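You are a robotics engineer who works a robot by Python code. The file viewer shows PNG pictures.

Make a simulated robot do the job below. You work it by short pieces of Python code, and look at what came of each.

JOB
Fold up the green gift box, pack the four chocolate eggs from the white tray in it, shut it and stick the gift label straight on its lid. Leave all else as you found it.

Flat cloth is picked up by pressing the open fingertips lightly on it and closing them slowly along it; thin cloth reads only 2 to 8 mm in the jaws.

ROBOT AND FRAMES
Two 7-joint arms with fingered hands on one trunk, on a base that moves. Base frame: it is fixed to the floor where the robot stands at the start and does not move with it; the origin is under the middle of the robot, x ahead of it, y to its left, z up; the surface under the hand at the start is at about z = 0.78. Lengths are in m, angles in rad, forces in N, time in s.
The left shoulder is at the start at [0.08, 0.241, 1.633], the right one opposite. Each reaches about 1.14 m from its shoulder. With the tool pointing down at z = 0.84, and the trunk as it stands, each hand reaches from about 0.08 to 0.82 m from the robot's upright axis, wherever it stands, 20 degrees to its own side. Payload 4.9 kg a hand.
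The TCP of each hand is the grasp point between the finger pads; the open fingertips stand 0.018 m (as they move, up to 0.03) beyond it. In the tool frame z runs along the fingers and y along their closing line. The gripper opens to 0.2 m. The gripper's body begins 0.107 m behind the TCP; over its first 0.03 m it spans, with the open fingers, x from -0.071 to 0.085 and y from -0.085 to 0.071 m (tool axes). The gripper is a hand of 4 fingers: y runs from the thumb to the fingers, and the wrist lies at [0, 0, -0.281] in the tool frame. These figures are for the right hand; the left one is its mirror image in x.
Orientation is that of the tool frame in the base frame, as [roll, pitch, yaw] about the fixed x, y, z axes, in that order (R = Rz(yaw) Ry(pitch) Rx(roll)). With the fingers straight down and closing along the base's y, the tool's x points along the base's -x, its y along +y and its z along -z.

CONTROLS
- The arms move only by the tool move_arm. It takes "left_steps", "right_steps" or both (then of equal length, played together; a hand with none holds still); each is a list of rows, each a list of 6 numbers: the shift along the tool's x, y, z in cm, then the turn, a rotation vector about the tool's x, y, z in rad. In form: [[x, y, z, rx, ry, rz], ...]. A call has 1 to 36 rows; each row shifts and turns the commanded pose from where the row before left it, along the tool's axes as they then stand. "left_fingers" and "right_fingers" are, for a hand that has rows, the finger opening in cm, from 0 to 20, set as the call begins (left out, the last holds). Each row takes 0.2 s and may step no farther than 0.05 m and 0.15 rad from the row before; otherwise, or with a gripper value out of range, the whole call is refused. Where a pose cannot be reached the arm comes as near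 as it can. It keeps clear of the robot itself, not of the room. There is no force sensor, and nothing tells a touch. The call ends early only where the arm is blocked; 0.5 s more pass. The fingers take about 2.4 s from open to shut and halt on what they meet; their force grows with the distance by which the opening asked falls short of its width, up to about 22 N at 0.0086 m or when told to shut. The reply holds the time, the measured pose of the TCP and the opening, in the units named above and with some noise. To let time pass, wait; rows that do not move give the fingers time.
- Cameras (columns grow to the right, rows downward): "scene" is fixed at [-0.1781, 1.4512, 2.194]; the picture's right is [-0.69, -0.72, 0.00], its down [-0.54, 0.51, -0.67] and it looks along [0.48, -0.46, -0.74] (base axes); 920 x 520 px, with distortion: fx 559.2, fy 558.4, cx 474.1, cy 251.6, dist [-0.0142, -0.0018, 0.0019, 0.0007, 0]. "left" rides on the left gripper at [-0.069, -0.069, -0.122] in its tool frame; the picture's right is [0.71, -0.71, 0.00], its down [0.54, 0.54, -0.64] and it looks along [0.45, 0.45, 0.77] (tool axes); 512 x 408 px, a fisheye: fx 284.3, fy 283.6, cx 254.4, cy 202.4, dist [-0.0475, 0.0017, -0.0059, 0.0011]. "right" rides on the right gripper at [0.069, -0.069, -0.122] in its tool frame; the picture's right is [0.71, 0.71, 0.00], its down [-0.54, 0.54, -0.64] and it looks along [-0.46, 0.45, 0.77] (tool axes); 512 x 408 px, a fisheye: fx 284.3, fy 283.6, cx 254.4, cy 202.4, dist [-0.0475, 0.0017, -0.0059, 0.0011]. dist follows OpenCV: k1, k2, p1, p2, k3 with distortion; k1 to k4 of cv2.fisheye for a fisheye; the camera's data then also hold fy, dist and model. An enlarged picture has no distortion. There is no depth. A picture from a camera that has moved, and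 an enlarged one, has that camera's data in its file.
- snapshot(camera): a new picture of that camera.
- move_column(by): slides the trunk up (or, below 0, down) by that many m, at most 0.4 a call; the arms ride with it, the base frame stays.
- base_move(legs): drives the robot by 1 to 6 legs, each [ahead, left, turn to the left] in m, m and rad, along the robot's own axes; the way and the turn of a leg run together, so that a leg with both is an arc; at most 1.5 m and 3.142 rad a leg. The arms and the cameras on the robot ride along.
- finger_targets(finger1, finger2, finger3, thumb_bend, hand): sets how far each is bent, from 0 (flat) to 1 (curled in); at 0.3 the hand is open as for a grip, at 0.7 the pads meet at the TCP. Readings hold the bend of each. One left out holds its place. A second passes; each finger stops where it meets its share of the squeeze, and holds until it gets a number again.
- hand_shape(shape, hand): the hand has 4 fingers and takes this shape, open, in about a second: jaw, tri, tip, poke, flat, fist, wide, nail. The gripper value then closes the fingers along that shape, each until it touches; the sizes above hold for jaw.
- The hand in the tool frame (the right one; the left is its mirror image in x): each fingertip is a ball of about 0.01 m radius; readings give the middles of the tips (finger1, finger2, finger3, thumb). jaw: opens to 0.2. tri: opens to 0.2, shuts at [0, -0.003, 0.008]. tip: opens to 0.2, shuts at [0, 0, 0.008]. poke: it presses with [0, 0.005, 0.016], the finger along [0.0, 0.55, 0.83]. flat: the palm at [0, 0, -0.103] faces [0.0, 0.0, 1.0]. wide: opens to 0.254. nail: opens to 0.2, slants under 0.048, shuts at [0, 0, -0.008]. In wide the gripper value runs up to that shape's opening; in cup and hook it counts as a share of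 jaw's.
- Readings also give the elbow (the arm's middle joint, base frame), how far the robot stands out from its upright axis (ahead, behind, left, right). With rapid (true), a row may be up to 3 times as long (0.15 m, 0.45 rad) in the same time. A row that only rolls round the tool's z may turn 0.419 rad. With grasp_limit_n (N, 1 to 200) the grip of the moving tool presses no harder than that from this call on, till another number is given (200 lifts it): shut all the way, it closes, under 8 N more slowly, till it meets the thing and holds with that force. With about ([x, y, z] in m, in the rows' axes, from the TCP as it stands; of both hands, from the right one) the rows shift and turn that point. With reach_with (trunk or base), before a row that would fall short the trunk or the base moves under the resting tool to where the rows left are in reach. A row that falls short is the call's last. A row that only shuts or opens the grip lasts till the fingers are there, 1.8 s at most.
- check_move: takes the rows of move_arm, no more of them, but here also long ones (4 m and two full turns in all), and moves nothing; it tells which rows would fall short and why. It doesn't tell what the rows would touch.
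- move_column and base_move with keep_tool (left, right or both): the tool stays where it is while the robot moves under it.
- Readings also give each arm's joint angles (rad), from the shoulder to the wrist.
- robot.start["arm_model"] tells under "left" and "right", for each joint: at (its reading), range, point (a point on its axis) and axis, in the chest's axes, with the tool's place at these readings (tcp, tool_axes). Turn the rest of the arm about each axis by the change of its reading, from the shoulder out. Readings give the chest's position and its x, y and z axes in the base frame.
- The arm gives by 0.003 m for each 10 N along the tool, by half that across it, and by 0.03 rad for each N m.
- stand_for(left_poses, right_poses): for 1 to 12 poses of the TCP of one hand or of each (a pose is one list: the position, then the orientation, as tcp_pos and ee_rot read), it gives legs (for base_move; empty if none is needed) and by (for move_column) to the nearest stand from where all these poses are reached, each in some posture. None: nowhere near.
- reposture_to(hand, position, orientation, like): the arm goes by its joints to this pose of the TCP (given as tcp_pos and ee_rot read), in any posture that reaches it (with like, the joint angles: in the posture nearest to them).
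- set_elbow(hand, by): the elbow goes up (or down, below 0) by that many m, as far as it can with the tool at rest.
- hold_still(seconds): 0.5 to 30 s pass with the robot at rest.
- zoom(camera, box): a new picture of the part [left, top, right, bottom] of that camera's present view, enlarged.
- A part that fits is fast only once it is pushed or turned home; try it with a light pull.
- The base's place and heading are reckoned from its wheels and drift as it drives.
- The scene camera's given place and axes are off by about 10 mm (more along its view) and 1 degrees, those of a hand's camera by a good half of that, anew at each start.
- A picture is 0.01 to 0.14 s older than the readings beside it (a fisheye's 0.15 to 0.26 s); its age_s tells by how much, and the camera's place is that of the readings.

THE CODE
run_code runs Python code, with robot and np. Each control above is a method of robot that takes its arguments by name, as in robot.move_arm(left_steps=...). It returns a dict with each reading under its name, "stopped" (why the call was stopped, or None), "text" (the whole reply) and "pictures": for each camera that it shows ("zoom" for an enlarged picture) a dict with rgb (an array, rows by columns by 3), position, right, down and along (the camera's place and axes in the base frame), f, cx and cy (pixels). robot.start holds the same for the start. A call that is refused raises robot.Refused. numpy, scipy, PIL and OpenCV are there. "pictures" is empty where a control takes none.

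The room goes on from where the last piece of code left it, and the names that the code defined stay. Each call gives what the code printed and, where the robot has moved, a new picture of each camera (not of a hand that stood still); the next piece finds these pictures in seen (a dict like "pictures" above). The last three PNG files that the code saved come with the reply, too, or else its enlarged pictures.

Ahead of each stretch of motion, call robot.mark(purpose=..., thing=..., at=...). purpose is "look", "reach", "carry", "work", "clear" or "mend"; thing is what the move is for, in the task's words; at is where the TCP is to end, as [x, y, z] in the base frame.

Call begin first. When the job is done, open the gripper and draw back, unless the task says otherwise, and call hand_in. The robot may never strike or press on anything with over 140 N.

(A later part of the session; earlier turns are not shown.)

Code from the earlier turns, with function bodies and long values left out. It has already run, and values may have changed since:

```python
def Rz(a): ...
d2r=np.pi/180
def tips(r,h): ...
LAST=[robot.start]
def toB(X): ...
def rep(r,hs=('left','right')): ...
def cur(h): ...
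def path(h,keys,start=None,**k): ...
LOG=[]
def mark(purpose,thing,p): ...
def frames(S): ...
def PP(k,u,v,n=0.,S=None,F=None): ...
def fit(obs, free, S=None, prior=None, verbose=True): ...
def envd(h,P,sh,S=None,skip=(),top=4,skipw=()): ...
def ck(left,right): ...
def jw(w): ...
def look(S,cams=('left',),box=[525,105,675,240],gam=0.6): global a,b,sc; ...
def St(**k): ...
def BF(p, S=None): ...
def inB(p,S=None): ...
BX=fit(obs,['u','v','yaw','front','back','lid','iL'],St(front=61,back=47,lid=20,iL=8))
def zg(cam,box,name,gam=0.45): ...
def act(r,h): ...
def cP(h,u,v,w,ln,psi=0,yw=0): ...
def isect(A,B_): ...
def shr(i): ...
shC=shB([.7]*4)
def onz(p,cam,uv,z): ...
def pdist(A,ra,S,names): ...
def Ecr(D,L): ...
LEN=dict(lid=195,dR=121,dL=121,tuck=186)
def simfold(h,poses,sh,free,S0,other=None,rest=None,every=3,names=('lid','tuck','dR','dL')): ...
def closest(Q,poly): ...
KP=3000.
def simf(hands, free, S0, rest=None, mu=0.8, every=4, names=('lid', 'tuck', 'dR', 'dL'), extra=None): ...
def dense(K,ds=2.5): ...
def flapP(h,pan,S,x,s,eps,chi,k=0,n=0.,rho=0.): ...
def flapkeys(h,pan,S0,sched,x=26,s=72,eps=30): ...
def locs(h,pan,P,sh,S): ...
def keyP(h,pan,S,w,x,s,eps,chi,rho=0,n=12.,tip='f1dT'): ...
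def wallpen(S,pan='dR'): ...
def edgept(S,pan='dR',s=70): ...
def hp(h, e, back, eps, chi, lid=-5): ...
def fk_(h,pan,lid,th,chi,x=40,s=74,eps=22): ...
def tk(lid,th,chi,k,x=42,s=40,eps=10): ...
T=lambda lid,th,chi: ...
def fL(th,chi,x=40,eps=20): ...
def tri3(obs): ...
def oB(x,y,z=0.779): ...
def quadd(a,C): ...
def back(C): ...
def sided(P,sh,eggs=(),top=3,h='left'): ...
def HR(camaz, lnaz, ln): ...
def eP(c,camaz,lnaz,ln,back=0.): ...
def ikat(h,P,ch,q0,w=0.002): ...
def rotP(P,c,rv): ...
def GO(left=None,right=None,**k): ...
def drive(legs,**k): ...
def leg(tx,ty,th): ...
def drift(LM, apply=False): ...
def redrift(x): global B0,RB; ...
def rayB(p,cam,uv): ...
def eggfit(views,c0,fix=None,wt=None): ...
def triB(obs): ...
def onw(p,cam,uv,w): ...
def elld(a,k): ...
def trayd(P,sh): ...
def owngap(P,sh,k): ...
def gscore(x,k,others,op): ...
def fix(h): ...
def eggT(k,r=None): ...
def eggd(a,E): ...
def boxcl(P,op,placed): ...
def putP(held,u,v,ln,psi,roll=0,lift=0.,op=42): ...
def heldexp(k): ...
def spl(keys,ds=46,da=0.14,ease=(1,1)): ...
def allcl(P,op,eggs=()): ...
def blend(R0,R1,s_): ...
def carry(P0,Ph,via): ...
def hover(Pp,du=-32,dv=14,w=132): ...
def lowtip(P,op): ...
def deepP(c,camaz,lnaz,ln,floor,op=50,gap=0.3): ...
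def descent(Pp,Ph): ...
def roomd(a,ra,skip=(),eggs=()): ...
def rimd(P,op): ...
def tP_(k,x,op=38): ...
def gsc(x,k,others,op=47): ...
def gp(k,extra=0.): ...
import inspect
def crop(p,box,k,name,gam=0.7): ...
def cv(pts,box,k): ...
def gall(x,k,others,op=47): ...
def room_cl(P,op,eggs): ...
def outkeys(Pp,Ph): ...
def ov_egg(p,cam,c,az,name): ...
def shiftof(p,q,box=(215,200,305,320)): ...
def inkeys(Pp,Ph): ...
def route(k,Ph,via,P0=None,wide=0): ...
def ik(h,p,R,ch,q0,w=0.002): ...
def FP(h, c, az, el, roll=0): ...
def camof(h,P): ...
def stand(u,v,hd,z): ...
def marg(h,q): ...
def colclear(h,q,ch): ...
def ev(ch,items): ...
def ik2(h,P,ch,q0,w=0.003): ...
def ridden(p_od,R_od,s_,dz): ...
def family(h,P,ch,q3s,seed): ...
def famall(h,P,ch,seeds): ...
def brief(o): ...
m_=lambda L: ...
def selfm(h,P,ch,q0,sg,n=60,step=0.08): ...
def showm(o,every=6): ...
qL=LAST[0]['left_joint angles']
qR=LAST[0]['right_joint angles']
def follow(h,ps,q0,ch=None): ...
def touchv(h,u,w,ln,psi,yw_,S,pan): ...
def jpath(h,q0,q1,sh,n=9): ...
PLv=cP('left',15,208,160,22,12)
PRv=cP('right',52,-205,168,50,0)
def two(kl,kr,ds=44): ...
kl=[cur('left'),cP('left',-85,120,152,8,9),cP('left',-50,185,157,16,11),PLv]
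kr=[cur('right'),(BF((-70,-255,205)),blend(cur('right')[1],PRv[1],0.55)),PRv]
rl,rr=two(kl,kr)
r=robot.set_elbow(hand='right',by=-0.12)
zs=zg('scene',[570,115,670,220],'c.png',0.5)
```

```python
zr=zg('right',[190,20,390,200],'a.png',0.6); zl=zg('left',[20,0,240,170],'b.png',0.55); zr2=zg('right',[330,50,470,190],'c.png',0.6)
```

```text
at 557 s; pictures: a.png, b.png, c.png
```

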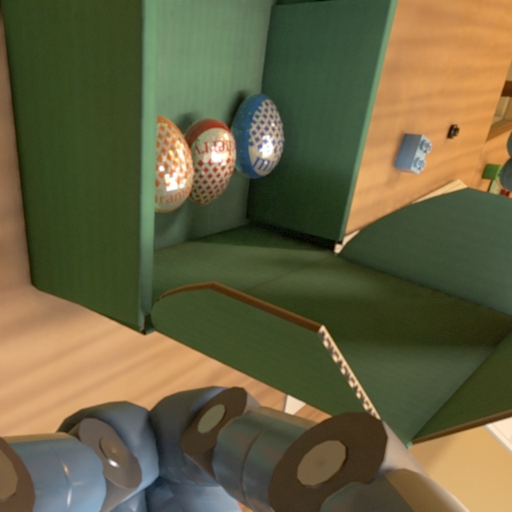

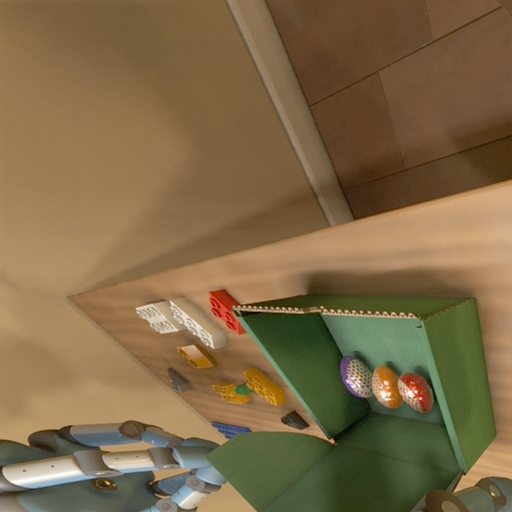

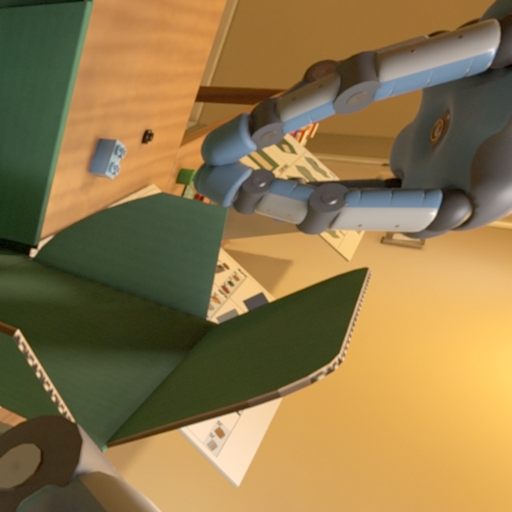

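```python
obs=[('right',zr,(32,285),'oR',(67.5,-108,-1.5)),('right',zr,(139,331),'oR',(67.5,-186.5,-1.5)),('right',zr,(213,285),'dR',(202,-166.5,0)),('right',zr,(321,329),'dR',(243,-166.5,0)),
('left',zl,(475,298),'oL',(-67.5,108,-1.5)),('left',zl,(496,434),'oL',(67.5,108,-1.5)),('left',zl,(424,319),'oL',(-67.5,186.5,-1.5)),('left',zl,(466,474),'oL',(67.5,186.5,-1.5)),('left',zl,(234,309),'oR',(-67.5,-186.5,-1.5)),('left',zl,(206,455),'dR',(243,-166.5,1.5)),
('right',zr2,(162,193),'dL',(202,166.5,1.5)),('right',zr2,(226,209),'dL',(243,166.5,1.5)),('right',zr2,(212,321),'lid',(276,97.5,1.5)),('right',zr2,(105,446),'lid',(276,-97.5,1.5)),
('scene',zs,(411,490),'oL',(-67.5,108,-1.5)),('scene',zs,(262,405),'oL',(67.5,108,-1.5)),('scene',zs,(531,85),'dR',(243,-166.5,1.5)),('scene',zs,(527,131),'dR',(202,-166.5,1.5))]
S=fit(obs,['u','v','yaw','lid','dR','dL']); 
for cam in ('left','right'): fit([o_ for o_ in obs if o_[0]==cam],['u','v','yaw'],S)
print({k:round(float(BX[k]),1) for k in ('u','v','yaw','lid','dR','dL','back')})
```

```text
{'u': -49.3, 'v': -6.9, 'yaw': -8.7, 'lid': -1.2, 'dR': 48.3, 'dL': 46.4} res [2.7 2.  1.3 0.9 2.  2.7 1.2 2.8 3.2 2.9 0.4 0.6 5.  2.6 1.6 1.9 2.8 1.1]
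{'u': -49.9, 'v': -7.8, 'yaw': -8.9} res [1.5 1.8 1.4 2.3 3.2 3.3]
{'u': -49.0, 'v': -5.4, 'yaw': -8.7} res [1.9 2.3 0.7 0.6 0.2 0.8 5.2 2. ]
{'u': -46.7, 'v': -8.0, 'yaw': -7.1, 'lid': -0.7, 'dR': 46.4, 'dL': 48.8, 'back': 85.4}
at 557 s; pictures: none, as the robot has not moved
```

```python
BX.update({k:S[k] for k in ('u','v','yaw','lid','dR','dL')})
LN=55; SQK=[]
for ph,u in ((47,58),(60,53),(72,45),(84,35),(91,28),(96,24.5)):
    v_,n_,L_,D=touchv('left',u,164,LN,0,0,St(dL=ph,lid=0),'dL'); SQK.append((u,v_)); print(ph,u,round(v_,1),n_,L_)
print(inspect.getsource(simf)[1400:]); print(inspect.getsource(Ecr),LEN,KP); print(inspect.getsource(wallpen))
```

```text
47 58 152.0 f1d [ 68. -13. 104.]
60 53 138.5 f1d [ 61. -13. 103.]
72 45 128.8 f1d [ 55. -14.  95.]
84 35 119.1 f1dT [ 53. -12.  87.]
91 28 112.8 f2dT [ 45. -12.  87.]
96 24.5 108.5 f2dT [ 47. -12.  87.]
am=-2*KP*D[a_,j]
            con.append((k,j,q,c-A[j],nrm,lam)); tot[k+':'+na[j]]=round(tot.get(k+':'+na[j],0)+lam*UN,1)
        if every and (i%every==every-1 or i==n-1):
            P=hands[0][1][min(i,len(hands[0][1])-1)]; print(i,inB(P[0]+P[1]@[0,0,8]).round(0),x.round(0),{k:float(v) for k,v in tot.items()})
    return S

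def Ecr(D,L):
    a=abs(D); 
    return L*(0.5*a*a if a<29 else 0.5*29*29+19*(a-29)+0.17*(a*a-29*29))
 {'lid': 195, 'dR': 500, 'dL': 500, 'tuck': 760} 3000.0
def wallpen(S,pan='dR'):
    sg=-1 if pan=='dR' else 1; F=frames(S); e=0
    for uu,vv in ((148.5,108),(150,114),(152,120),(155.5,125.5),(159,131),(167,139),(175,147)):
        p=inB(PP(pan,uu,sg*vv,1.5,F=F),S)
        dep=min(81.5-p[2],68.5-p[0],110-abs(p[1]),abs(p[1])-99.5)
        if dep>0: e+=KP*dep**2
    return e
at 557 s; pictures: none, as the robot has not moved
```

```python
def both(u,v,w,ln): return cP('left',u,v,w,ln),cP('right',u,-v,w,ln)
def arcpt(th,s_=84.7,h_=48.2): return 72.7-s_*np.sin(th*d2r)-h_*np.cos(th*d2r),79.3+s_*np.cos(th*d2r)-h_*np.sin(th*d2r)
K_=[(62,170,164,LN)]+[(u,v,164,LN) for u,v in [(60,150),(54,138),(46,128.5),(36,119),(29,112.5),(25,107.8)]]
for th in (5,10,15,20,25,30,35,40,44): u,w_=arcpt(th); K_.append((u,107.8,w_,LN-5*th/44))
KL=[both(*k)[0] for k in K_]; KR=[both(*k)[1] for k in K_]
print([(k[0].__round__(0),round(k[2]),envd('left',P,shC,S=St(dL=96,dR=96,lid=0),skipw=('dL','lid','tuck'),top=1)) for k,P in zip(K_[-3:],KL[-3:])])
dl,dr=dense(KL,3),dense(KR,3)
for mu in (0.4,0.9):
    print('mu',mu); simf([('left',dl,shC),('right',dr,shC)],['lid','dR','dL'],BX,mu=mu,every=5,extra=lambda S:wallpen(S,'dR')+wallpen(S,'dL'))
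```

```text
[(np.float64(-15.0), 121, [(23.8, 'f3dT', 'sL')]), (np.float64(-19.0), 113, [(16.1, 'f3dT', 'sL')]), (np.float64(-21.0), 107, [(9.8, 'f3dT', 'sL')])]
mu 0.4
4 [ 61. 156. 164.] [-1. 48. 46.] {}
9 [ 56. 143. 164.] [ 5. 49. 49.] {'dR:Rf1d': 0.4, 'dL:Lf1d': 1.4}
14 [ 49. 132. 164.] [14. 51. 50.] {'dR:Rf1d': 1.9, 'dL:Lf1d': 3.4}
19 [ 40. 123. 164.] [23. 53. 53.] {'dR:Rf1d': 9.2, 'dR:Rf1dT': 0.9, 'dL:Lf1d': 10.6, 'dL:Lf1dT': 1.5}
24 [ 31. 114. 164.] [35. 44. 43.] {'dR:Rf1d': 4.1, 'dR:Rf1dT': 3.7, 'dL:Lf1d': 5.1, 'dL:Lf1dT': 4.4}
29 [ 22. 108. 162.] [43. 48. 47.] {'lid:Lf1dT': 1.6, 'lid:Rf1dT': 1.6, 'dR:Rf1dT': 1.6, 'dL:Lf1dT': 1.6}
34 [ 11. 108. 154.] [51. 48. 47.] {'lid:Lf1dT': 1.2, 'lid:Rf1dT': 1.2, 'dR:Rf1dT': 1.2, 'dL:Lf1dT': 1.2, 'dL:LthdT': 0.6}
39 [  0. 108. 144.] [58. 48. 48.] {'lid:Lf1dT': 0.4, 'lid:Rf1dT': 0.4, 'dR:Rf1dT': 0.4, 'dR:RthdT': 2.1, 'dL:Lf1dT': 0.4, 'dL:LthdT': 3.0}
44 [ -8. 108. 133.] [67. 43. 42.] {'dR:RthdT': 1.6, 'dL:LthdT': 2.7}
49 [-15. 108. 121.] [75. 44. 43.] {'dR:RthdT': 2.0, 'dL:LthdT': 3.1}
54 [-20. 108. 109.] [82. 44. 43.] {'dR:RthdT': 2.5, 'dL:LthdT': 3.6}
55 [-21. 108. 107.] [83. 44. 43.] {'dR:RthdT': 2.7, 'dL:LthdT': 3.8}
mu 0.9
4 [ 61. 156. 164.] [-1. 48. 46.] {}
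9 [ 56. 143. 164.] [ 4. 50. 50.] {'dR:Rf1d': 1.0, 'dL:Lf1d': 2.1}
14 [ 49. 132. 164.] [ 6. 61. 61.] {'dR:Rf1d': 8.1, 'dL:Lf1d': 9.3}
19 [ 40. 123. 164.] [ 9. 73. 73.] {'dR:Rf1d': 12.0, 'dR:Rf1dT': 8.0, 'dL:Lf1d': 13.0, 'dL:Lf1dT': 8.4}
24 [ 31. 114. 164.] [13. 86. 86.] {'dR:Rf1d': 9.9, 'dR:Rf1dT': 14.5, 'dR:Rf2dT': 7.2, 'dL:Lf1d': 10.1, 'dL:Lf1dT': 14.7, 'dL:Lf2dT': 7.3}
29 [ 22. 108. 162.] [18. 97. 97.] {'dR:Rf1d': 0.6, 'dR:Rf1dT': 9.9, 'dR:Rf2d': 31.5, 'dR:Rf2dT': 21.7, 'dL:Lf1d': 0.8, 'dL:Lf1dT': 10.0, 'dL:Lf2d': 31.7, 'dL:Lf2dT': 21.8}
34 [ 11. 108. 154.] [25. 97. 97.] {'lid:Lf2m': 3.0, 'lid:Lf2d': 4.3, 'lid:Rf2m': 3.0, 'lid:Rf2d': 4.3, 'dR:Rf1d': 1.4, 'dR:Rf1dT': 8.7, 'dR:Rf2m': 3.0, 'dR:Rf2d': 35.7, 'dR:Rf2dT': 20.7, 'dL:Lf1d': 1.7, 'dL:Lf1dT': 8.9, 'dL:Lf2m': 3.0, 'dL:Lf2d': 35.7, 'dL:Lf2dT': 20.8}
39 [  0. 108. 144.] [33. 98. 98.] {'lid:Lf2m': 5.7, 'lid:Lf2d': 8.3, 'lid:Rf2m': 5.7, 'lid:Rf2d': 8.3, 'dR:Rf1d': 2.4, 'dR:Rf1dT': 7.6, 'dR:Rf2m': 5.7, 'dR:Rf2d': 39.1, 'dR:Rf2dT': 19.4, 'dL:Lf1d': 2.6, 'dL:Lf1dT': 7.8, 'dL:Lf2m': 5.7, 'dL:Lf2d': 39.3, 'dL:Lf2dT': 19.6}
44 [ -8. 108. 133.] [41. 98. 98.] {'lid:Lf2m': 8.2, 'lid:Lf2d': 10.9, 'lid:Rf2m': 8.2, 'lid:Rf2d': 10.9, 'dR:Rf1d': 3.6, 'dR:Rf1dT': 6.5, 'dR:Rf2m': 8.2, 'dR:Rf2d': 41.9, 'dR:Rf2dT': 17.9, 'dL:Lf1d': 3.8, 'dL:Lf1dT': 6.7, 'dL:Lf2m': 8.2, 'dL:Lf2d': 42.1, 'dL:Lf2dT': 18.1}
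49 [-15. 108. 121.] [48. 99. 99.] {'lid:Lf2m': 11.2, 'lid:Lf2d': 12.4, 'lid:Rf2m': 11.2, 'lid:Rf2d': 12.4, 'dR:Rf1d': 4.9, 'dR:Rf1dT': 5.5, 'dR:Rf2m': 11.2, 'dR:Rf2d': 44.2, 'dR:Rf2dT': 16.2, 'dL:Lf1d': 5.1, 'dL:Lf1dT': 5.7, 'dL:Lf2m': 11.2, 'dL:Lf2d': 44.3, 'dL:Lf2dT': 16.4}
54 [-20. 108. 109.] [56. 99. 99.] {'lid:Lf2m': 14.5, 'lid:Lf2d': 12.8, 'lid:Rf2m': 14.5, 'lid:Rf2d': 12.8, 'dR:Rf1d': 6.5, 'dR:Rf1dT': 4.7, 'dR:Rf2m': 14.5, 'dR:Rf2d': 45.8, 'dR:Rf2dT': 14.5, 'dL:Lf1d': 6.7, 'dL:Lf1dT': 4.9, 'dL:Lf2m': 14.5, 'dL:Lf2d': 46.0, 'dL:Lf2dT': 14.7}
55 [-21. 108. 107.] [57. 99. 99.] {'lid:Lf2m': 15.1, 'lid:Lf2d': 12.8, 'lid:Rf2m': 15.1, 'lid:Rf2d': 12.8, 'dR:Rf1d': 6.8, 'dR:Rf1dT': 4.5, 'dR:Rf2m': 15.1, 'dR:Rf2d': 46.1, 'dR:Rf2dT': 14.2, 'dL:Lf1d': 7.0, 'dL:Lf1dT': 4.8, 'dL:Lf2m': 15.1, 'dL:Lf2d': 46.2, 'dL:Lf2dT': 14.4}
at 557 s; pictures: none, as the robot has not moved
```

```python
import io,contextlib
def runs(K_,mu,du=0,every=6,S0=None):
    KL=[both(k[0]+du,*k[1:])[0] for k in K_]; KR=[both(k[0]+du,*k[1:])[1] for k in K_]; buf=io.StringIO()
    with contextlib.redirect_stdout(buf): S=simf([('left',dense(KL,2.5),shC),('right',dense(KR,2.5),shC)],['lid','dR','dL'],S0 or BX,mu=mu,every=every,extra=lambda S:wallpen(S,'dR')+wallpen(S,'dL'))
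    return S,buf.getvalue()
print([inB(PP(p_,x_,sg*166.5,-1.5)).round(1) for p_,sg in (('dL',1),('dR',-1)) for x_ in (202,234,243)])
K_=[(35,168,165,LN),(35,158,165,LN),(30,148,165,LN),(25,138,165,LN),(21,128,165,LN),(18,117,165,LN),(16,106.5,165,LN)]
for mu,du in ((0.3,0),(0.6,0),(1.0,0),(0.4,5),(0.4,-5),(1.0,-5)):
    S,t=runs(K_,mu,du); print('mu',mu,'du',du); print('\n'.join(l[:150] for l in t.split('\n')[1:]))
```

```text
[array([ 29.9, 146.1, 141.4]), array([ 33.1, 146.1, 173.3]), array([ 34.1, 146.1, 182.2]), array([  28.3, -144.5,  141.6]), array([  31.6, -144.5,  173.4]), array([  32.5, -144.5,  182.4])]
mu 0.3 du 0
11 [ 27. 142. 165.] [-5. 63. 63.] {'dR:Rf1dT': 6.7, 'dR:Rf2dT': 4.2, 'dL:Lf1dT': 7.1, 'dL:Lf2dT': 5.0}
17 [ 22. 130. 165.] [-5. 74. 74.] {'dR:Rf1dT': 7.0, 'dR:Rf2dT': 8.5, 'dL:Lf1dT': 7.5, 'dL:Lf2dT': 9.3}
23 [ 18. 117. 165.] [-4. 85. 85.] {'dR:Rf1dT': 2.1, 'dR:Rf2d': 3.2, 'dR:Rf2dT': 12.2, 'dL:Lf1dT': 2.2, 'dL:Lf2d': 3.4, 'dL:Lf2dT': 12.3}
28 [ 16. 106. 165.] [-3. 95. 95.] {'dR:Rf2d': 7.7, 'dR:Rf2dT': 11.9, 'dL:Lf2d': 7.8, 'dL:Lf2dT': 12.1}

mu 0.6 du 0
11 [ 27. 142. 165.] [-5. 63. 63.] {'dR:Rf1dT': 8.7, 'dR:Rf2dT': 3.9, 'dL:Lf1dT': 9.1, 'dL:Lf2dT': 4.7}
17 [ 22. 130. 165.] [-5. 74. 73.] {'dR:Rf1dT': 8.7, 'dR:Rf2dT': 8.0, 'dL:Lf1dT': 9.3, 'dL:Lf2dT': 8.8}
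23 [ 18. 117. 165.] [-4. 85. 85.] {'dR:Rf1dT': 3.3, 'dR:Rf2d': 2.9, 'dR:Rf2dT': 11.8, 'dL:Lf1dT': 3.4, 'dL:Lf2d': 3.0, 'dL:Lf2dT': 12.0}
28 [ 16. 106. 165.] [-3. 95. 95.] {'dR:Rf2d': 7.8, 'dR:Rf2dT': 12.0, 'dL:Lf2d': 8.0, 'dL:Lf2dT': 12.2}

mu 1.0 du 0
11 [ 27. 142. 165.] [-5. 63. 62.] {'dR:Rf1dT': 11.3, 'dR:Rf2dT': 4.1, 'dL:Lf1dT': 11.7, 'dL:Lf2dT': 5.0}
17 [ 22. 130. 165.] [-4. 73. 73.] {'dR:Rf1dT': 11.2, 'dR:Rf2dT': 8.4, 'dL:Lf1dT': 11.9, 'dL:Lf2dT': 9.3}
23 [ 18. 117. 165.] [-4. 85. 85.] {'dR:Rf1dT': 4.6, 'dR:Rf2d': 2.6, 'dR:Rf2dT': 11.6, 'dL:Lf1dT': 4.9, 'dL:Lf2d': 2.9, 'dL:Lf2dT': 12.0}
28 [ 16. 106. 165.] [-3. 95. 95.] {'dR:Rf2d': 8.0, 'dR:Rf2dT': 12.1, 'dL:Lf2d': 8.1, 'dL:Lf2dT': 12.3}

mu 0.4 du 5
11 [ 32. 142. 165.] [-1. 64. 64.] {'dR:Rf1d': 6.7, 'dR:Rf1dT': 2.0, 'dL:Lf1d': 7.2, 'dL:Lf1dT': 2.6}
17 [ 27. 130. 165.] [-0. 74. 74.] {'dR:Rf1d': 7.6, 'dR:Rf1dT': 5.4, 'dL:Lf1d': 8.1, 'dL:Lf1dT': 5.9}
23 [ 23. 117. 165.] [ 1. 86. 86.] {'dR:Rf1d': 5.4, 'dR:Rf1dT': 9.3, 'dR:Rf2dT': 1.9, 'dL:Lf1d': 5.5, 'dL:Lf1dT': 9.4, 'dL:Lf2dT': 2.0}
28 [ 21. 106. 165.] [ 2. 96. 96.] {'dR:Rf1dT': 2.3, 'dR:Rf2d': 9.7, 'dR:Rf2dT': 12.7, 'dL:Lf1dT': 2.4, 'dL:Lf2d': 9.8, 'dL:Lf2dT': 12.9}

mu 0.4 du -5
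11 [ 22. 142. 165.] [-2. 63. 63.] {'dR:Rf1dT': 6.5, 'dR:Rf2dT': 4.4, 'dL:Lf1dT': 6.8, 'dL:Lf2dT': 5.2}
17 [ 17. 130. 165.] [-2. 74. 74.] {'dR:Rf1dT': 6.3, 'dR:Rf2dT': 8.8, 'dL:Lf1dT': 6.8, 'dL:Lf2dT': 9.6}
23 [ 13. 117. 165.] [-1. 85. 85.] {'dR:Rf1dT': 1.4, 'dR:Rf2d': 3.4, 'dR:Rf2dT': 12.7, 'dL:Lf1dT': 1.5, 'dL:Lf2d': 3.5, 'dL:Lf2dT': 12.8}
28 [ 11. 106. 165.] [-0. 95. 95.] {'dR:Rf2d': 7.8, 'dR:Rf2dT': 11.8, 'dL:Lf2d': 8.0, 'dL:Lf2dT': 12.0}

mu 1.0 du -5
11 [ 22. 142. 165.] [-2. 63. 63.] {'dR:Rf1dT': 9.2, 'dR:Rf2dT': 4.3, 'dL:Lf1dT': 9.6, 'dL:Lf2dT': 5.2}
17 [ 17. 130. 165.] [-1. 74. 73.] {'dR:Rf1dT': 8.7, 'dR:Rf2dT': 8.6, 'dL:Lf1dT': 9.3, 'dL:Lf2dT': 9.4}
23 [ 13. 117. 165.] [-1. 85. 85.] {'dR:Rf1dT': 2.8, 'dR:Rf2d': 3.0, 'dR:Rf2dT': 12.3, 'dL:Lf1dT': 3.1, 'dL:Lf2d': 3.3, 'dL:Lf2dT': 12.6}
28 [ 11. 106. 165.] [ 0. 95. 95.] {'dR:Rf2d': 8.0, 'dR:Rf2dT': 11.9, 'dL:Lf2d': 8.2, 'dL:Lf2dT': 12.1}
at 557 s; pictures: none, as the robot has not moved
```

```python
PL=cP('left',33.5,170,165,LN); PR=cP('right',33.5,-169,165,LN)
rl=path('left',[cP('left',26,196,163,40,6)+(3,),PL+(3,)]); rr=path('right',[PR+(6,)])
print([envd('left',P,shC,top=1) for P in rl]); print([envd('right',P,shC,top=1) for P in rr])
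sq=[both(*k) for k in K_[1:]]; print(ck(rl+[p[0] for p in sq],rr+[p[1] for p in sq]))
r=GO(left=rl,right=rr); look(BX,('left','right'),box=[545,85,675,225])
```

```text
[[(36.4, 'f2m', 'dL')], [(34.9, 'f2d', 'dL')], [(32.8, 'f2d', 'dL')], [(25.7, 'f2d', 'dL')], [(17.9, 'f2dT', 'dL')], [(10.3, 'f1dT', 'dL')]]
[[(40.6, 'f1d', 'dR')], [(34.2, 'f1d', 'dR')], [(28.1, 'f1d', 'dR')], [(21.8, 'f1dT', 'dR')], [(15.7, 'f1dT', 'dR')], [(10.5, 'f1dT', 'dR')]]
every row is in reach
t 559.7 stopped None base [0.0842, 0.0052, -0.029] chest z 1.562
  left tcpB [ 12.2 163.5 167.1] err [ 1.7  0.9 -2.5] [ 3. -1.  3.] w 0.0 wide [0.69, 0.69, 0.69, 0.7]
    tipsB [[3.8, 152.3, 167.2], [18.1, 151.3, 167.2], [18.9, 159.4, 155.4], [5.6, 160.2, 157.9]] q [-1.756, -0.328, 1.765, 1.524, 1.276, -1.497, -0.717]
  right tcpB [ -40.3 -185.9  171.1] err [ 2.4 -0.4  1.5] [-2. -4.  3.] w 0.0 wide [0.69, 0.7, 0.69, 0.7]
    tipsB [[-46.2, -172.8, 172.8], [-32.9, -176.2, 171.0], [-31.9, -183.3, 159.2], [-45.4, -181.3, 161.6]] q [0.817, 0.405, -0.806, 1.258, 1.236, -1.693, -0.913]
at 560 s; pictures: scene, right, left, o1.png, o3.png, o2.png
```

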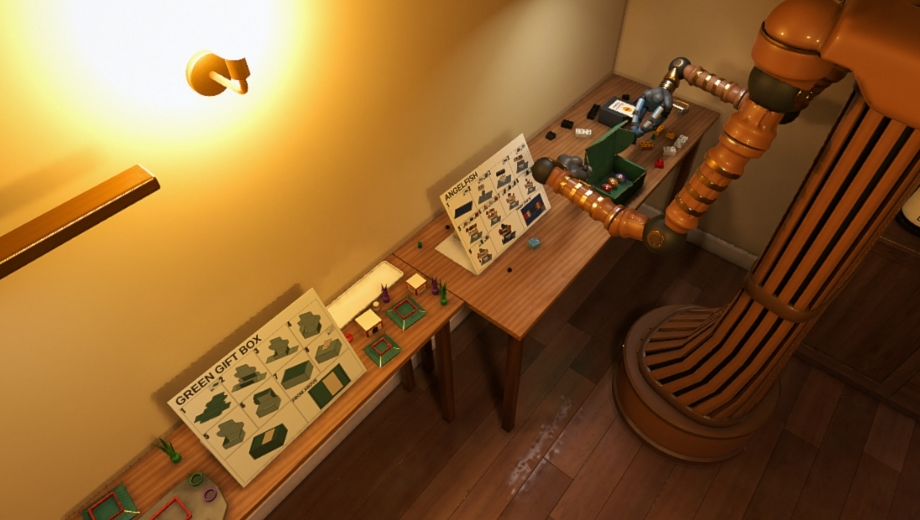

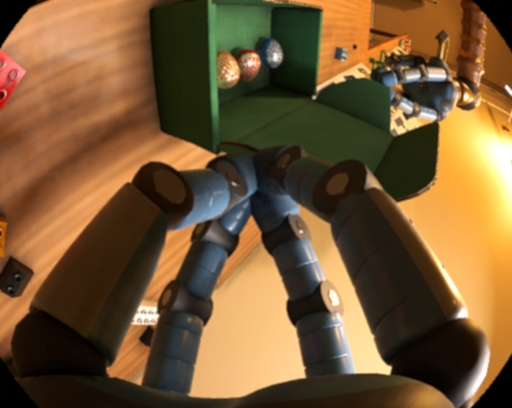

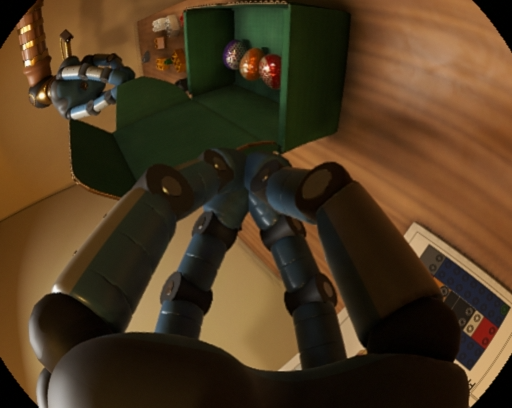

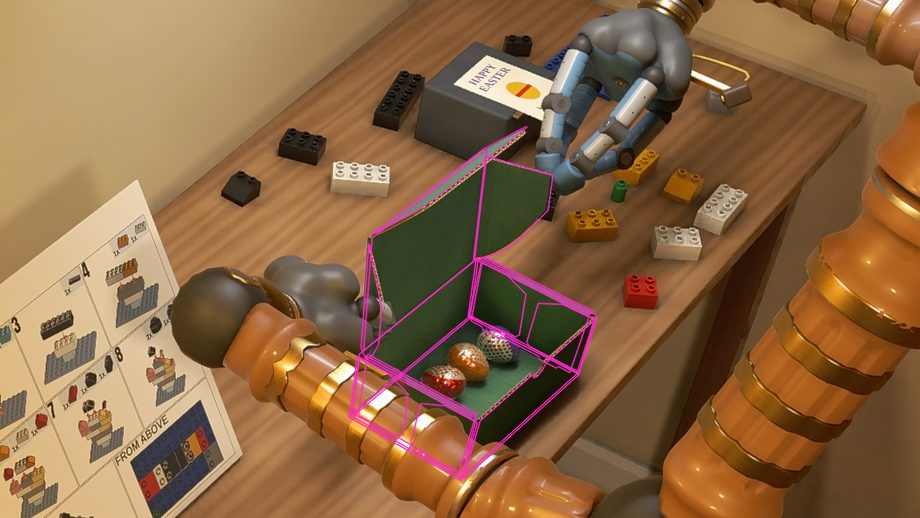

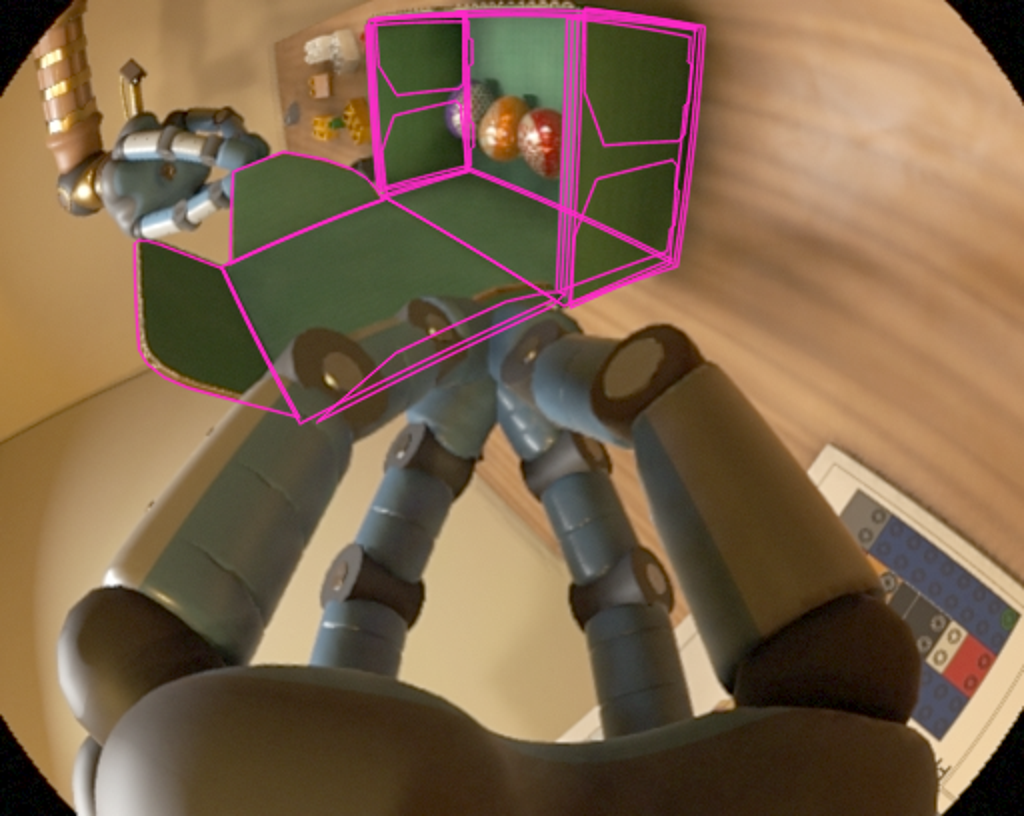

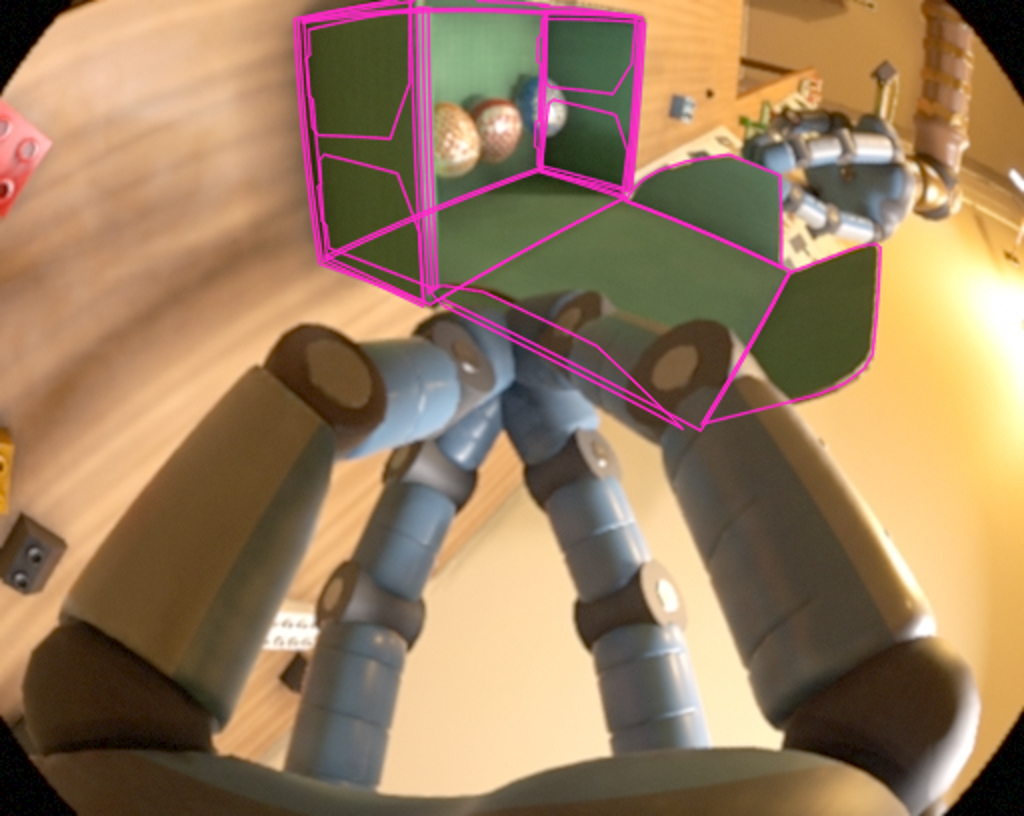

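```python
z1=zg('left',[95,50,165,120],'a.png',0.5); z2=zg('right',[350,50,420,120],'b.png',0.6); z3=zg('scene',[610,112,650,152],'c.png',0.6)
for h in ('left','right'): print(h,[inB(t).round(1) for t in toB(tips(LAST[0],h))*1000])
```

```text
left [array([ 28.4, 165.4, 167.2]), array([ 42.7, 166.6, 167.2]), array([ 42.3, 174.7, 155.4]), array([ 29. , 173.4, 157.9])]
right [array([  28.1, -163.5,  172.8]), array([  41.8, -164.9,  171. ]), array([  43.8, -171.7,  159.2]), array([  30.3, -171.8,  161.6])]
at 560 s; pictures: a.png, b.png, c.png
```

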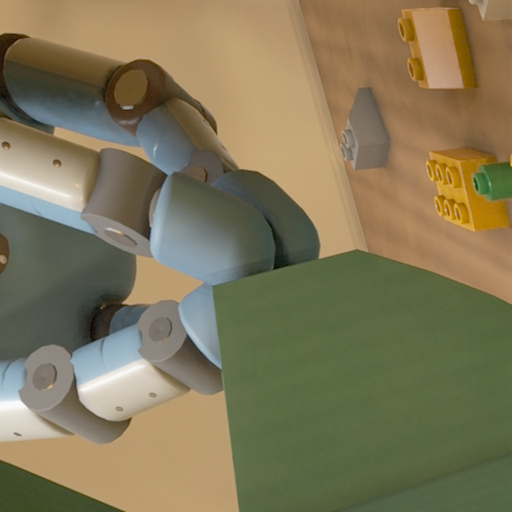

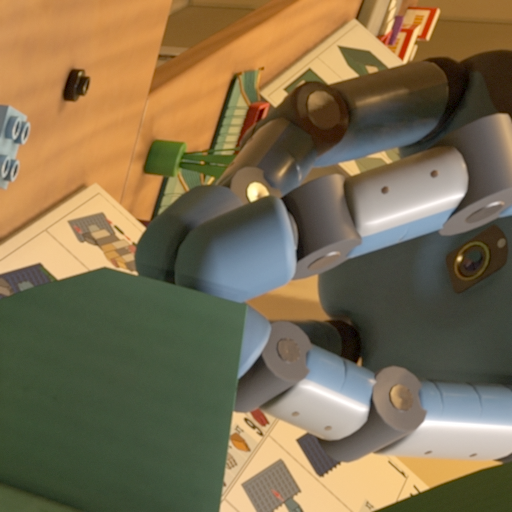

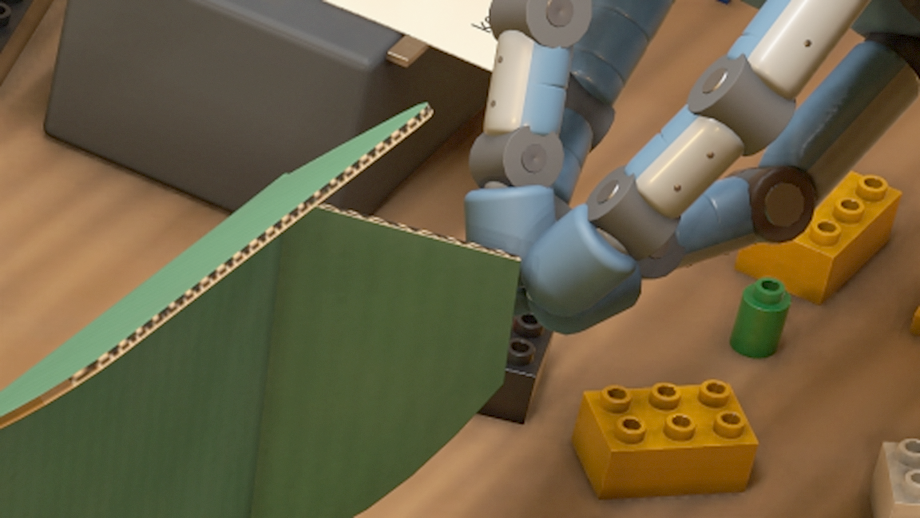

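```python
ERR={h:act(LAST[0],h)[0]-cur(h)[0] for h in ('left','right')}; print(ERR)
def cmdP(h,P): return (P[0]-ERR[h],P[1])
KS=[(33.5,163),(32.5,155),(29.5,147),(25.5,138),(22,129),(19.5,120.5),(17.5,113.5),(16.5,108.5),(16,106)]
rl=[cmdP('left',cP('left',u,v,165,LN)) for u,v in KS]; rr=[cmdP('right',cP('right',u,-v,165,LN)) for u,v in KS]
mark('work','side flaps of the green gift box',rl[-1][0])
r=GO(left=rl,right=rr); S=St(dL=95,dR=95,lid=-3); look(S,('left','right'),box=[545,85,675,225])
for h in ('left','right'): print(h,[inB(t).round(1) for t in toB(tips(LAST[0],h))*1000])
```

```text
{'left': array([ 1.7241016 ,  0.90925644, -2.48861149]), 'right': array([ 2.41418243, -0.39479269,  1.51138851])}
t 561.9 stopped None base [0.0842, 0.0052, -0.029] chest z 1.5619
  left tcpB [-17.1 103.2 170.7] err [ 1.1  2.2 -1.4] [ 2. -1.  5.] w 0.0 wide [0.69, 0.7, 0.69, 0.7]
    tipsB [[-25.5, 92.0, 170.8], [-11.2, 91.0, 170.8], [-10.4, 99.1, 159.1], [-23.7, 99.8, 161.5]] q [-1.679, -0.29, 1.592, 1.611, 1.229, -1.422, -0.628]
  right tcpB [ -52.  -118.9  167.7] err [ 1.   1.2 -0.4] [-2. -4.  1.] w 0.0 wide [0.69, 0.7, 0.69, 0.7]
    tipsB [[-57.8, -105.8, 169.4], [-44.6, -109.3, 167.6], [-43.6, -116.3, 155.8], [-56.9, -113.8, 157.1]] q [0.815, 0.293, -0.827, 1.393, 1.169, -1.674, -0.841]
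left [array([  8.5, 101.4, 170.8]), array([ 22.9, 102.5, 170.8]), array([ 22.4, 110.7, 159.1]), array([  9.2, 109.4, 161.5])]
right [array([  6.5, -99.1, 169.4]), array([  20.2, -100.5,  167.6]), array([  22.2, -107.3,  155.8]), array([   8.6, -106.8,  157.1])]
at 562 s; pictures: scene, right, left, o1.png, o3.png, o2.png
```

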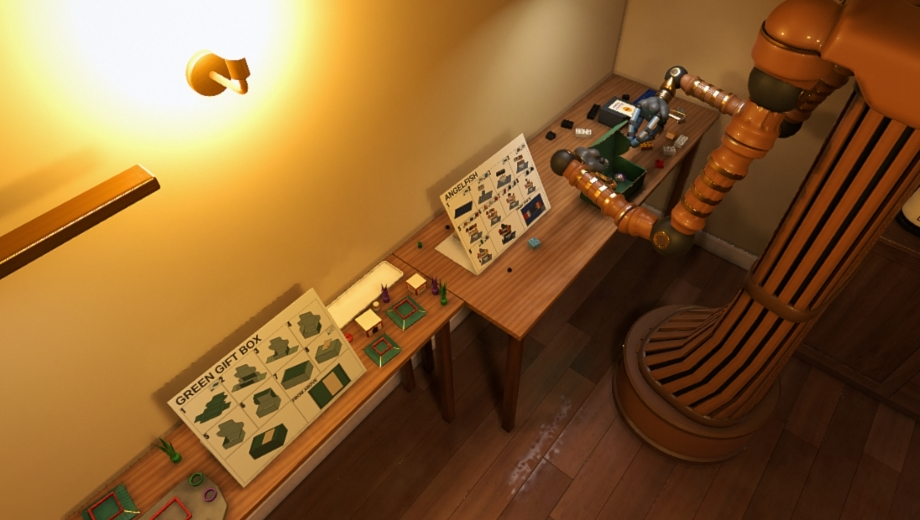

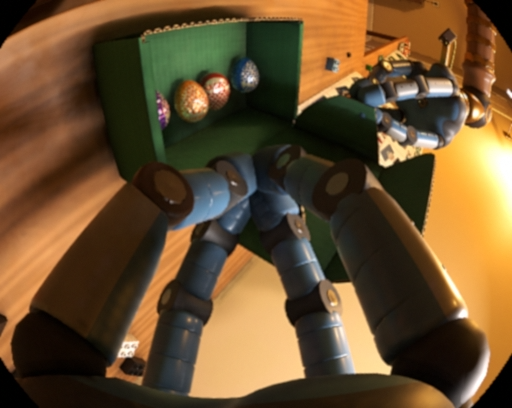

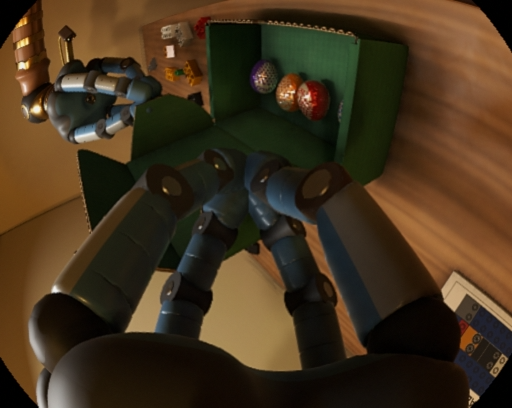

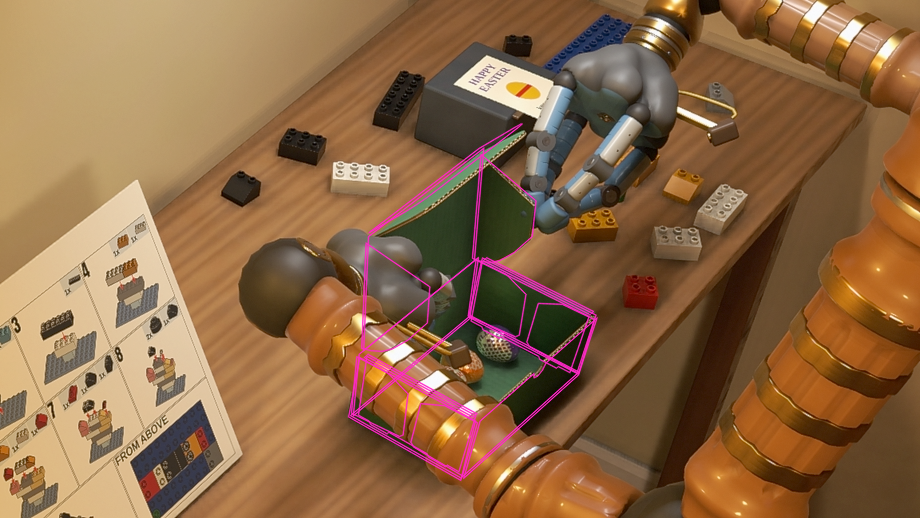

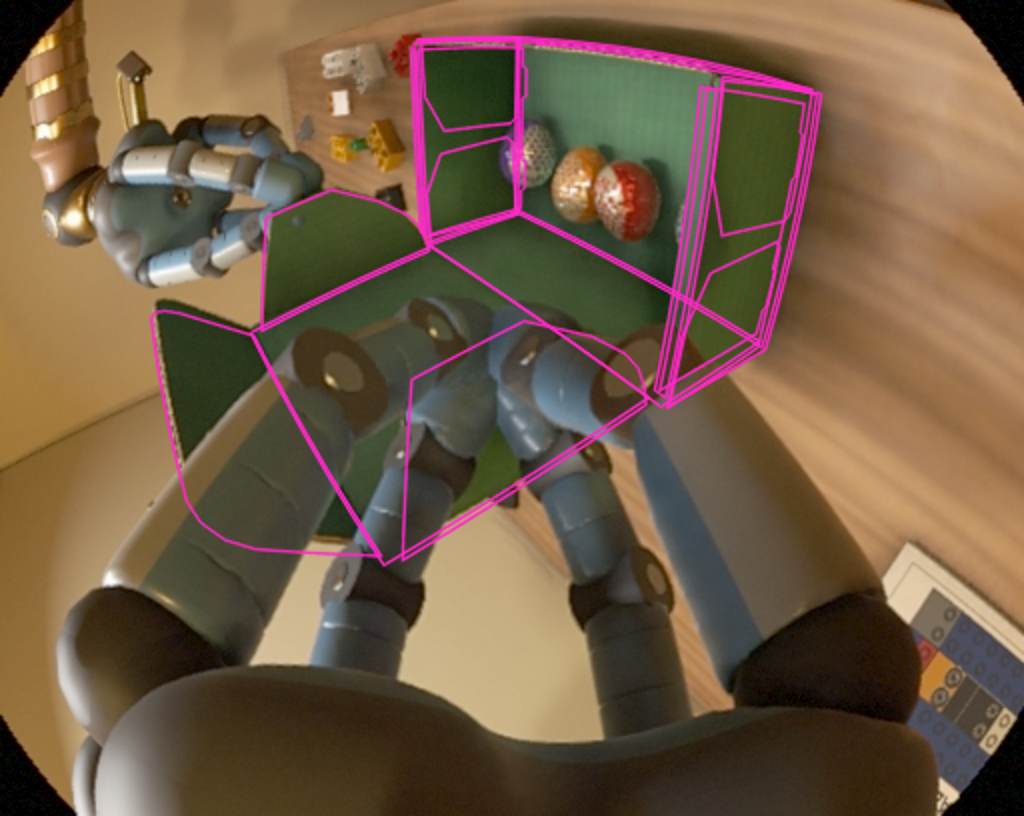

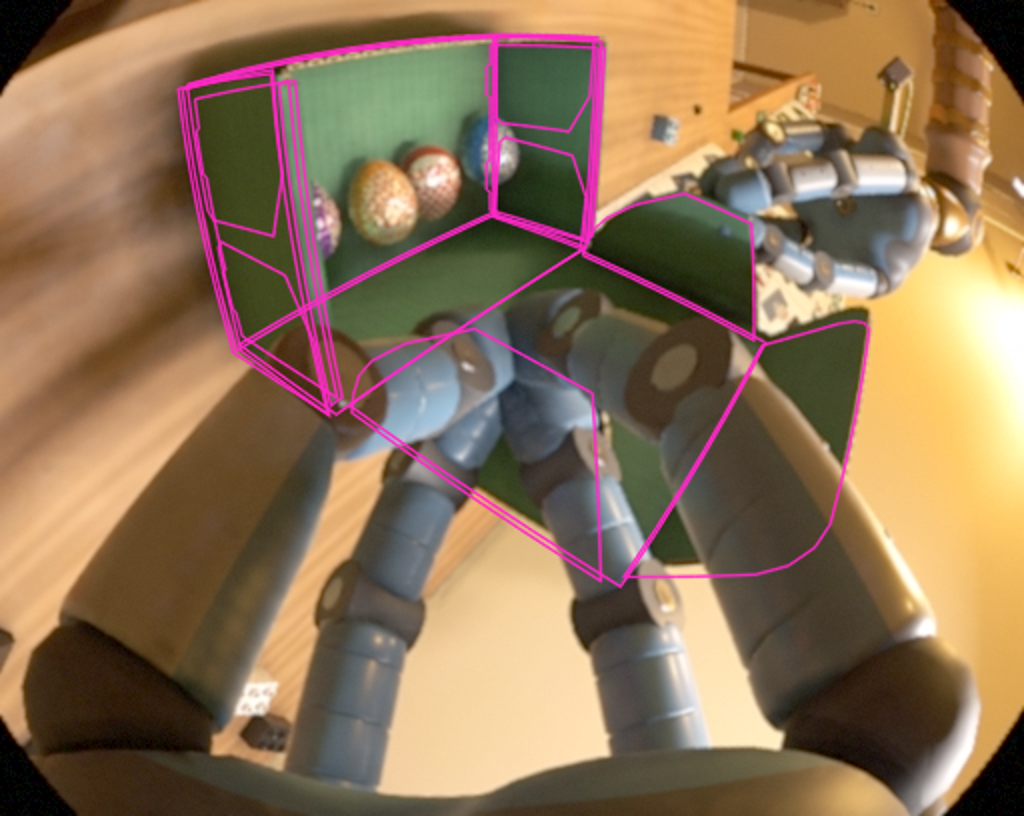

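```python
z1=zg('left',[105,60,235,190],'a.png',0.45); z2=zg('right',[280,60,410,190],'b.png',0.5); z3=zg('scene',[580,112,660,172],'c.png',0.5)
```

```text
at 562 s; pictures: a.png, b.png, c.png
```

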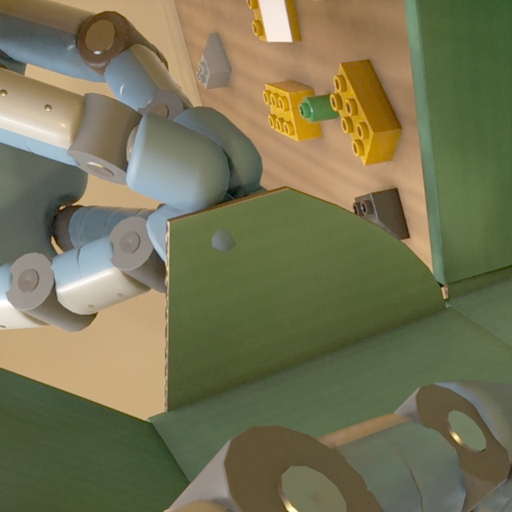

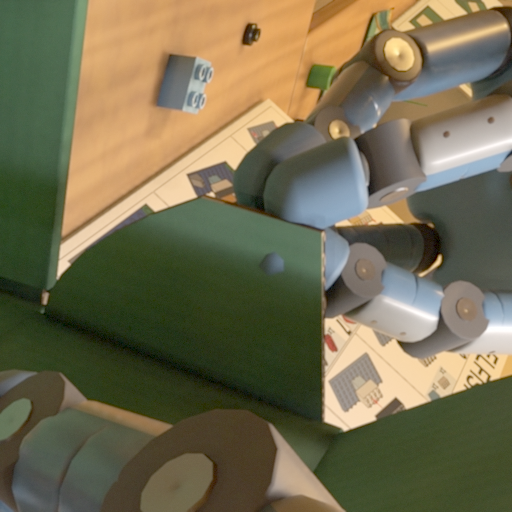

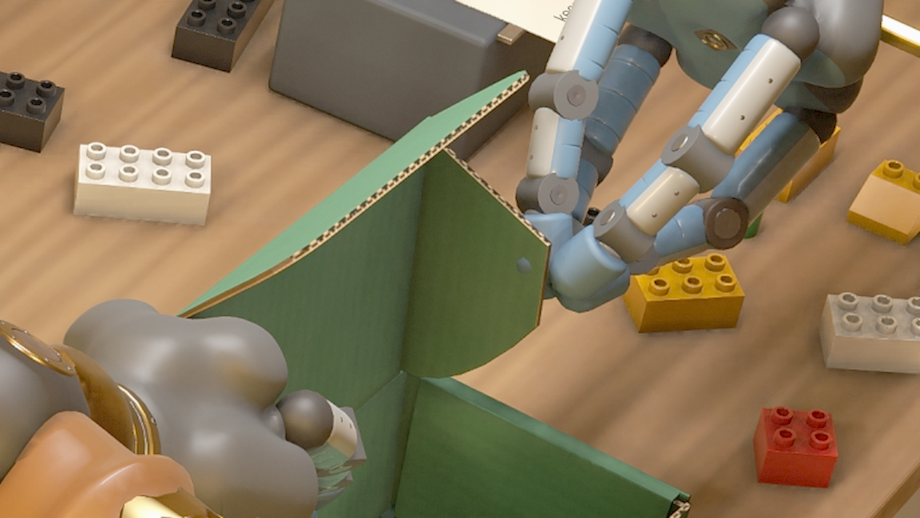

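```python
obs=[('left',z1,(287,188),'dR',(202,-166.5,1.5)),('left',z1,(170,221),'dR',(243,-166.5,1.5)),('left',z1,(168,409),'dR',(269,-97.5,1.5)),('left',z1,(149,418),'lid',(276,-97.5,1.5)),
('right',z2,(203,197),'dL',(202,166.5,1.5)),('right',z2,(322,231),'dL',(243,166.5,1.5)),('right',z2,(324,421),'dL',(269,97.5,1.5)),('right',z2,(345,430),'lid',(276,97.5,1.5)),
('scene',z3,(546,246),'dR',(243,-166.5,1.5)),('scene',z3,(538,326),'dR',(202,-166.5,1.5)),('scene',z3,(447,151),'dR',(269,-97.5,1.5))]
S=fit(obs,['lid','dR','dL'],St(dL=92,dR=92)); S2=fit(obs[:8],['lid','dR','dL'],St(dL=92,dR=92)); S3=fit(obs[8:],['lid','dR'],St(dL=92,dR=92))
for h,p_ in (('left','dL'),('right','dR')):
    R,t=frames(S)[p_]; Q=(toB(tips(LAST[0],h))*1000-t)@R; print(h,np.c_[Q[:,0]-144.5,np.abs(Q[:,1])-97.5,Q[:,2]].round(1).tolist())
```

```text
{'lid': -0.3, 'dR': 100.2, 'dL': 95.7} res [ 1.   0.6  3.1  4.   2.6  1.9  2.9  1.8  2.2  2.1 10.3]
{'lid': -0.6, 'dR': 100.2, 'dL': 95.3} res [0.5 0.8 3.2 3.6 2.1 1.3 3.4 2. ]
{'lid': 0.6, 'dR': 100.2} res [4.  3.3 9. ]
left [[85.7, 71.1, -11.0], [86.9, 56.7, -10.8], [75.2, 55.3, -18.8], [76.5, 68.9, -18.9]]
right [[84.1, 72.3, -14.6], [83.5, 58.5, -13.5], [71.9, 54.3, -19.7], [72.1, 67.8, -21.7]]
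at 562 s; pictures: none, as the robot has not moved
```

```python
BX.update(lid=-0.4)
def arc_rows(h,degs,dv):
    P0=cur(h); t=inB((toB(tips(LAST[0],h))*1000)[1]); c_=np.array([72.7,79.3]); d_=t[[0,2]]-c_; out=[]; sg=1 if h=='left' else -1; Rb=Rz(BX['yaw']*d2r)
    for a_ in degs:
        ca,sa=np.cos(a_*d2r),np.sin(a_*d2r); n_=np.array([ca*d_[0]-sa*d_[1],sa*d_[0]+ca*d_[1]])-d_
        out.append((P0[0]+Rb@np.array([n_[0],sg*dv*a_/degs[-1],n_[1]]),P0[1]))
    print(h,'f2 tip ends at',(t[[0,2]]+n_).round(1)); return out
degs=[3,7,12,17,22,27,32,36.5,40.5,43]
rl=arc_rows('left',degs,0.5); rr=arc_rows('right',degs[:-1]+[42],2.5)
print(envd('left',(rl[-1][0]+ERR['left'],rl[-1][1]),shC,S=St(lid=42,dL=96,dR=96),top=4)); print(envd('right',rr[-1],shC,S=St(lid=42,dL=96,dR=96),top=4))
mark('work','lid of the green gift box',rl[-1][0])
r=GO(left=rl,right=rr); S=St(dL=96,dR=98,lid=42); look(S,('left','right'),box=[545,85,675,225])
for h in ('left','right'): print(h,[inB(t).round(1) for t in toB(tips(LAST[0],h))*1000])
```

```text
left f2 tip ends at [-26.1 112.2]
right f2 tip ends at [-25.4 109.8]
[(-1.0, 'f2dT', 'dL'), (8.8, 'f3dT', 'sL'), (10.2, 'f3dT', 'oL'), (11.5, 'f3dT', 'iL')]
[(1.0, 'f2dT', 'dR'), (8.4, 'f3dT', 'sR'), (9.6, 'f3dT', 'oR'), (11.7, 'f3dT', 'iR')]
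t 564.2 stopped None base [0.0841, 0.0052, -0.029] chest z 1.5627
  left tcpB [-64.8 110.4 111.2] err [ 1.8  1.5 -2.3] [2. 0. 2.] w 0.0 wide [0.69, 0.69, 0.69, 0.7]
    tipsB [[-73.3, 99.3, 111.3], [-58.9, 98.2, 111.3], [-58.1, 106.3, 99.5], [-71.4, 107.1, 102.0]] q [-1.321, -0.262, 1.237, 1.573, 1.21, -1.368, -0.749]
  right tcpB [ -97.9 -115.5  110.6] err [0.5 0.3 0.4] [-2. -6.  4.] w 0.0 wide [0.69, 0.7, 0.69, 0.7]
    tipsB [[-103.8, -102.4, 112.3], [-90.5, -105.8, 110.5], [-89.5, -112.9, 98.7], [-102.2, -111.3, 100.9]] q [0.892, 0.187, -0.817, 1.354, 1.075, -1.686, -0.984]
left [array([-39.7, 101.3, 111.3]), array([-25.4, 102.5, 111.3]), array([-25.8, 110.6,  99.5]), array([-39.1, 109.4, 102. ])]
right [array([ -39.5, -102.7,  112.3]), array([ -25.8, -104. ,  110.5]), array([ -23.7, -110.8,   98.7]), array([ -36.5, -111.2,  100.9])]
at 564 s; pictures: scene, right, left, o1.png, o3.png, o2.png
```

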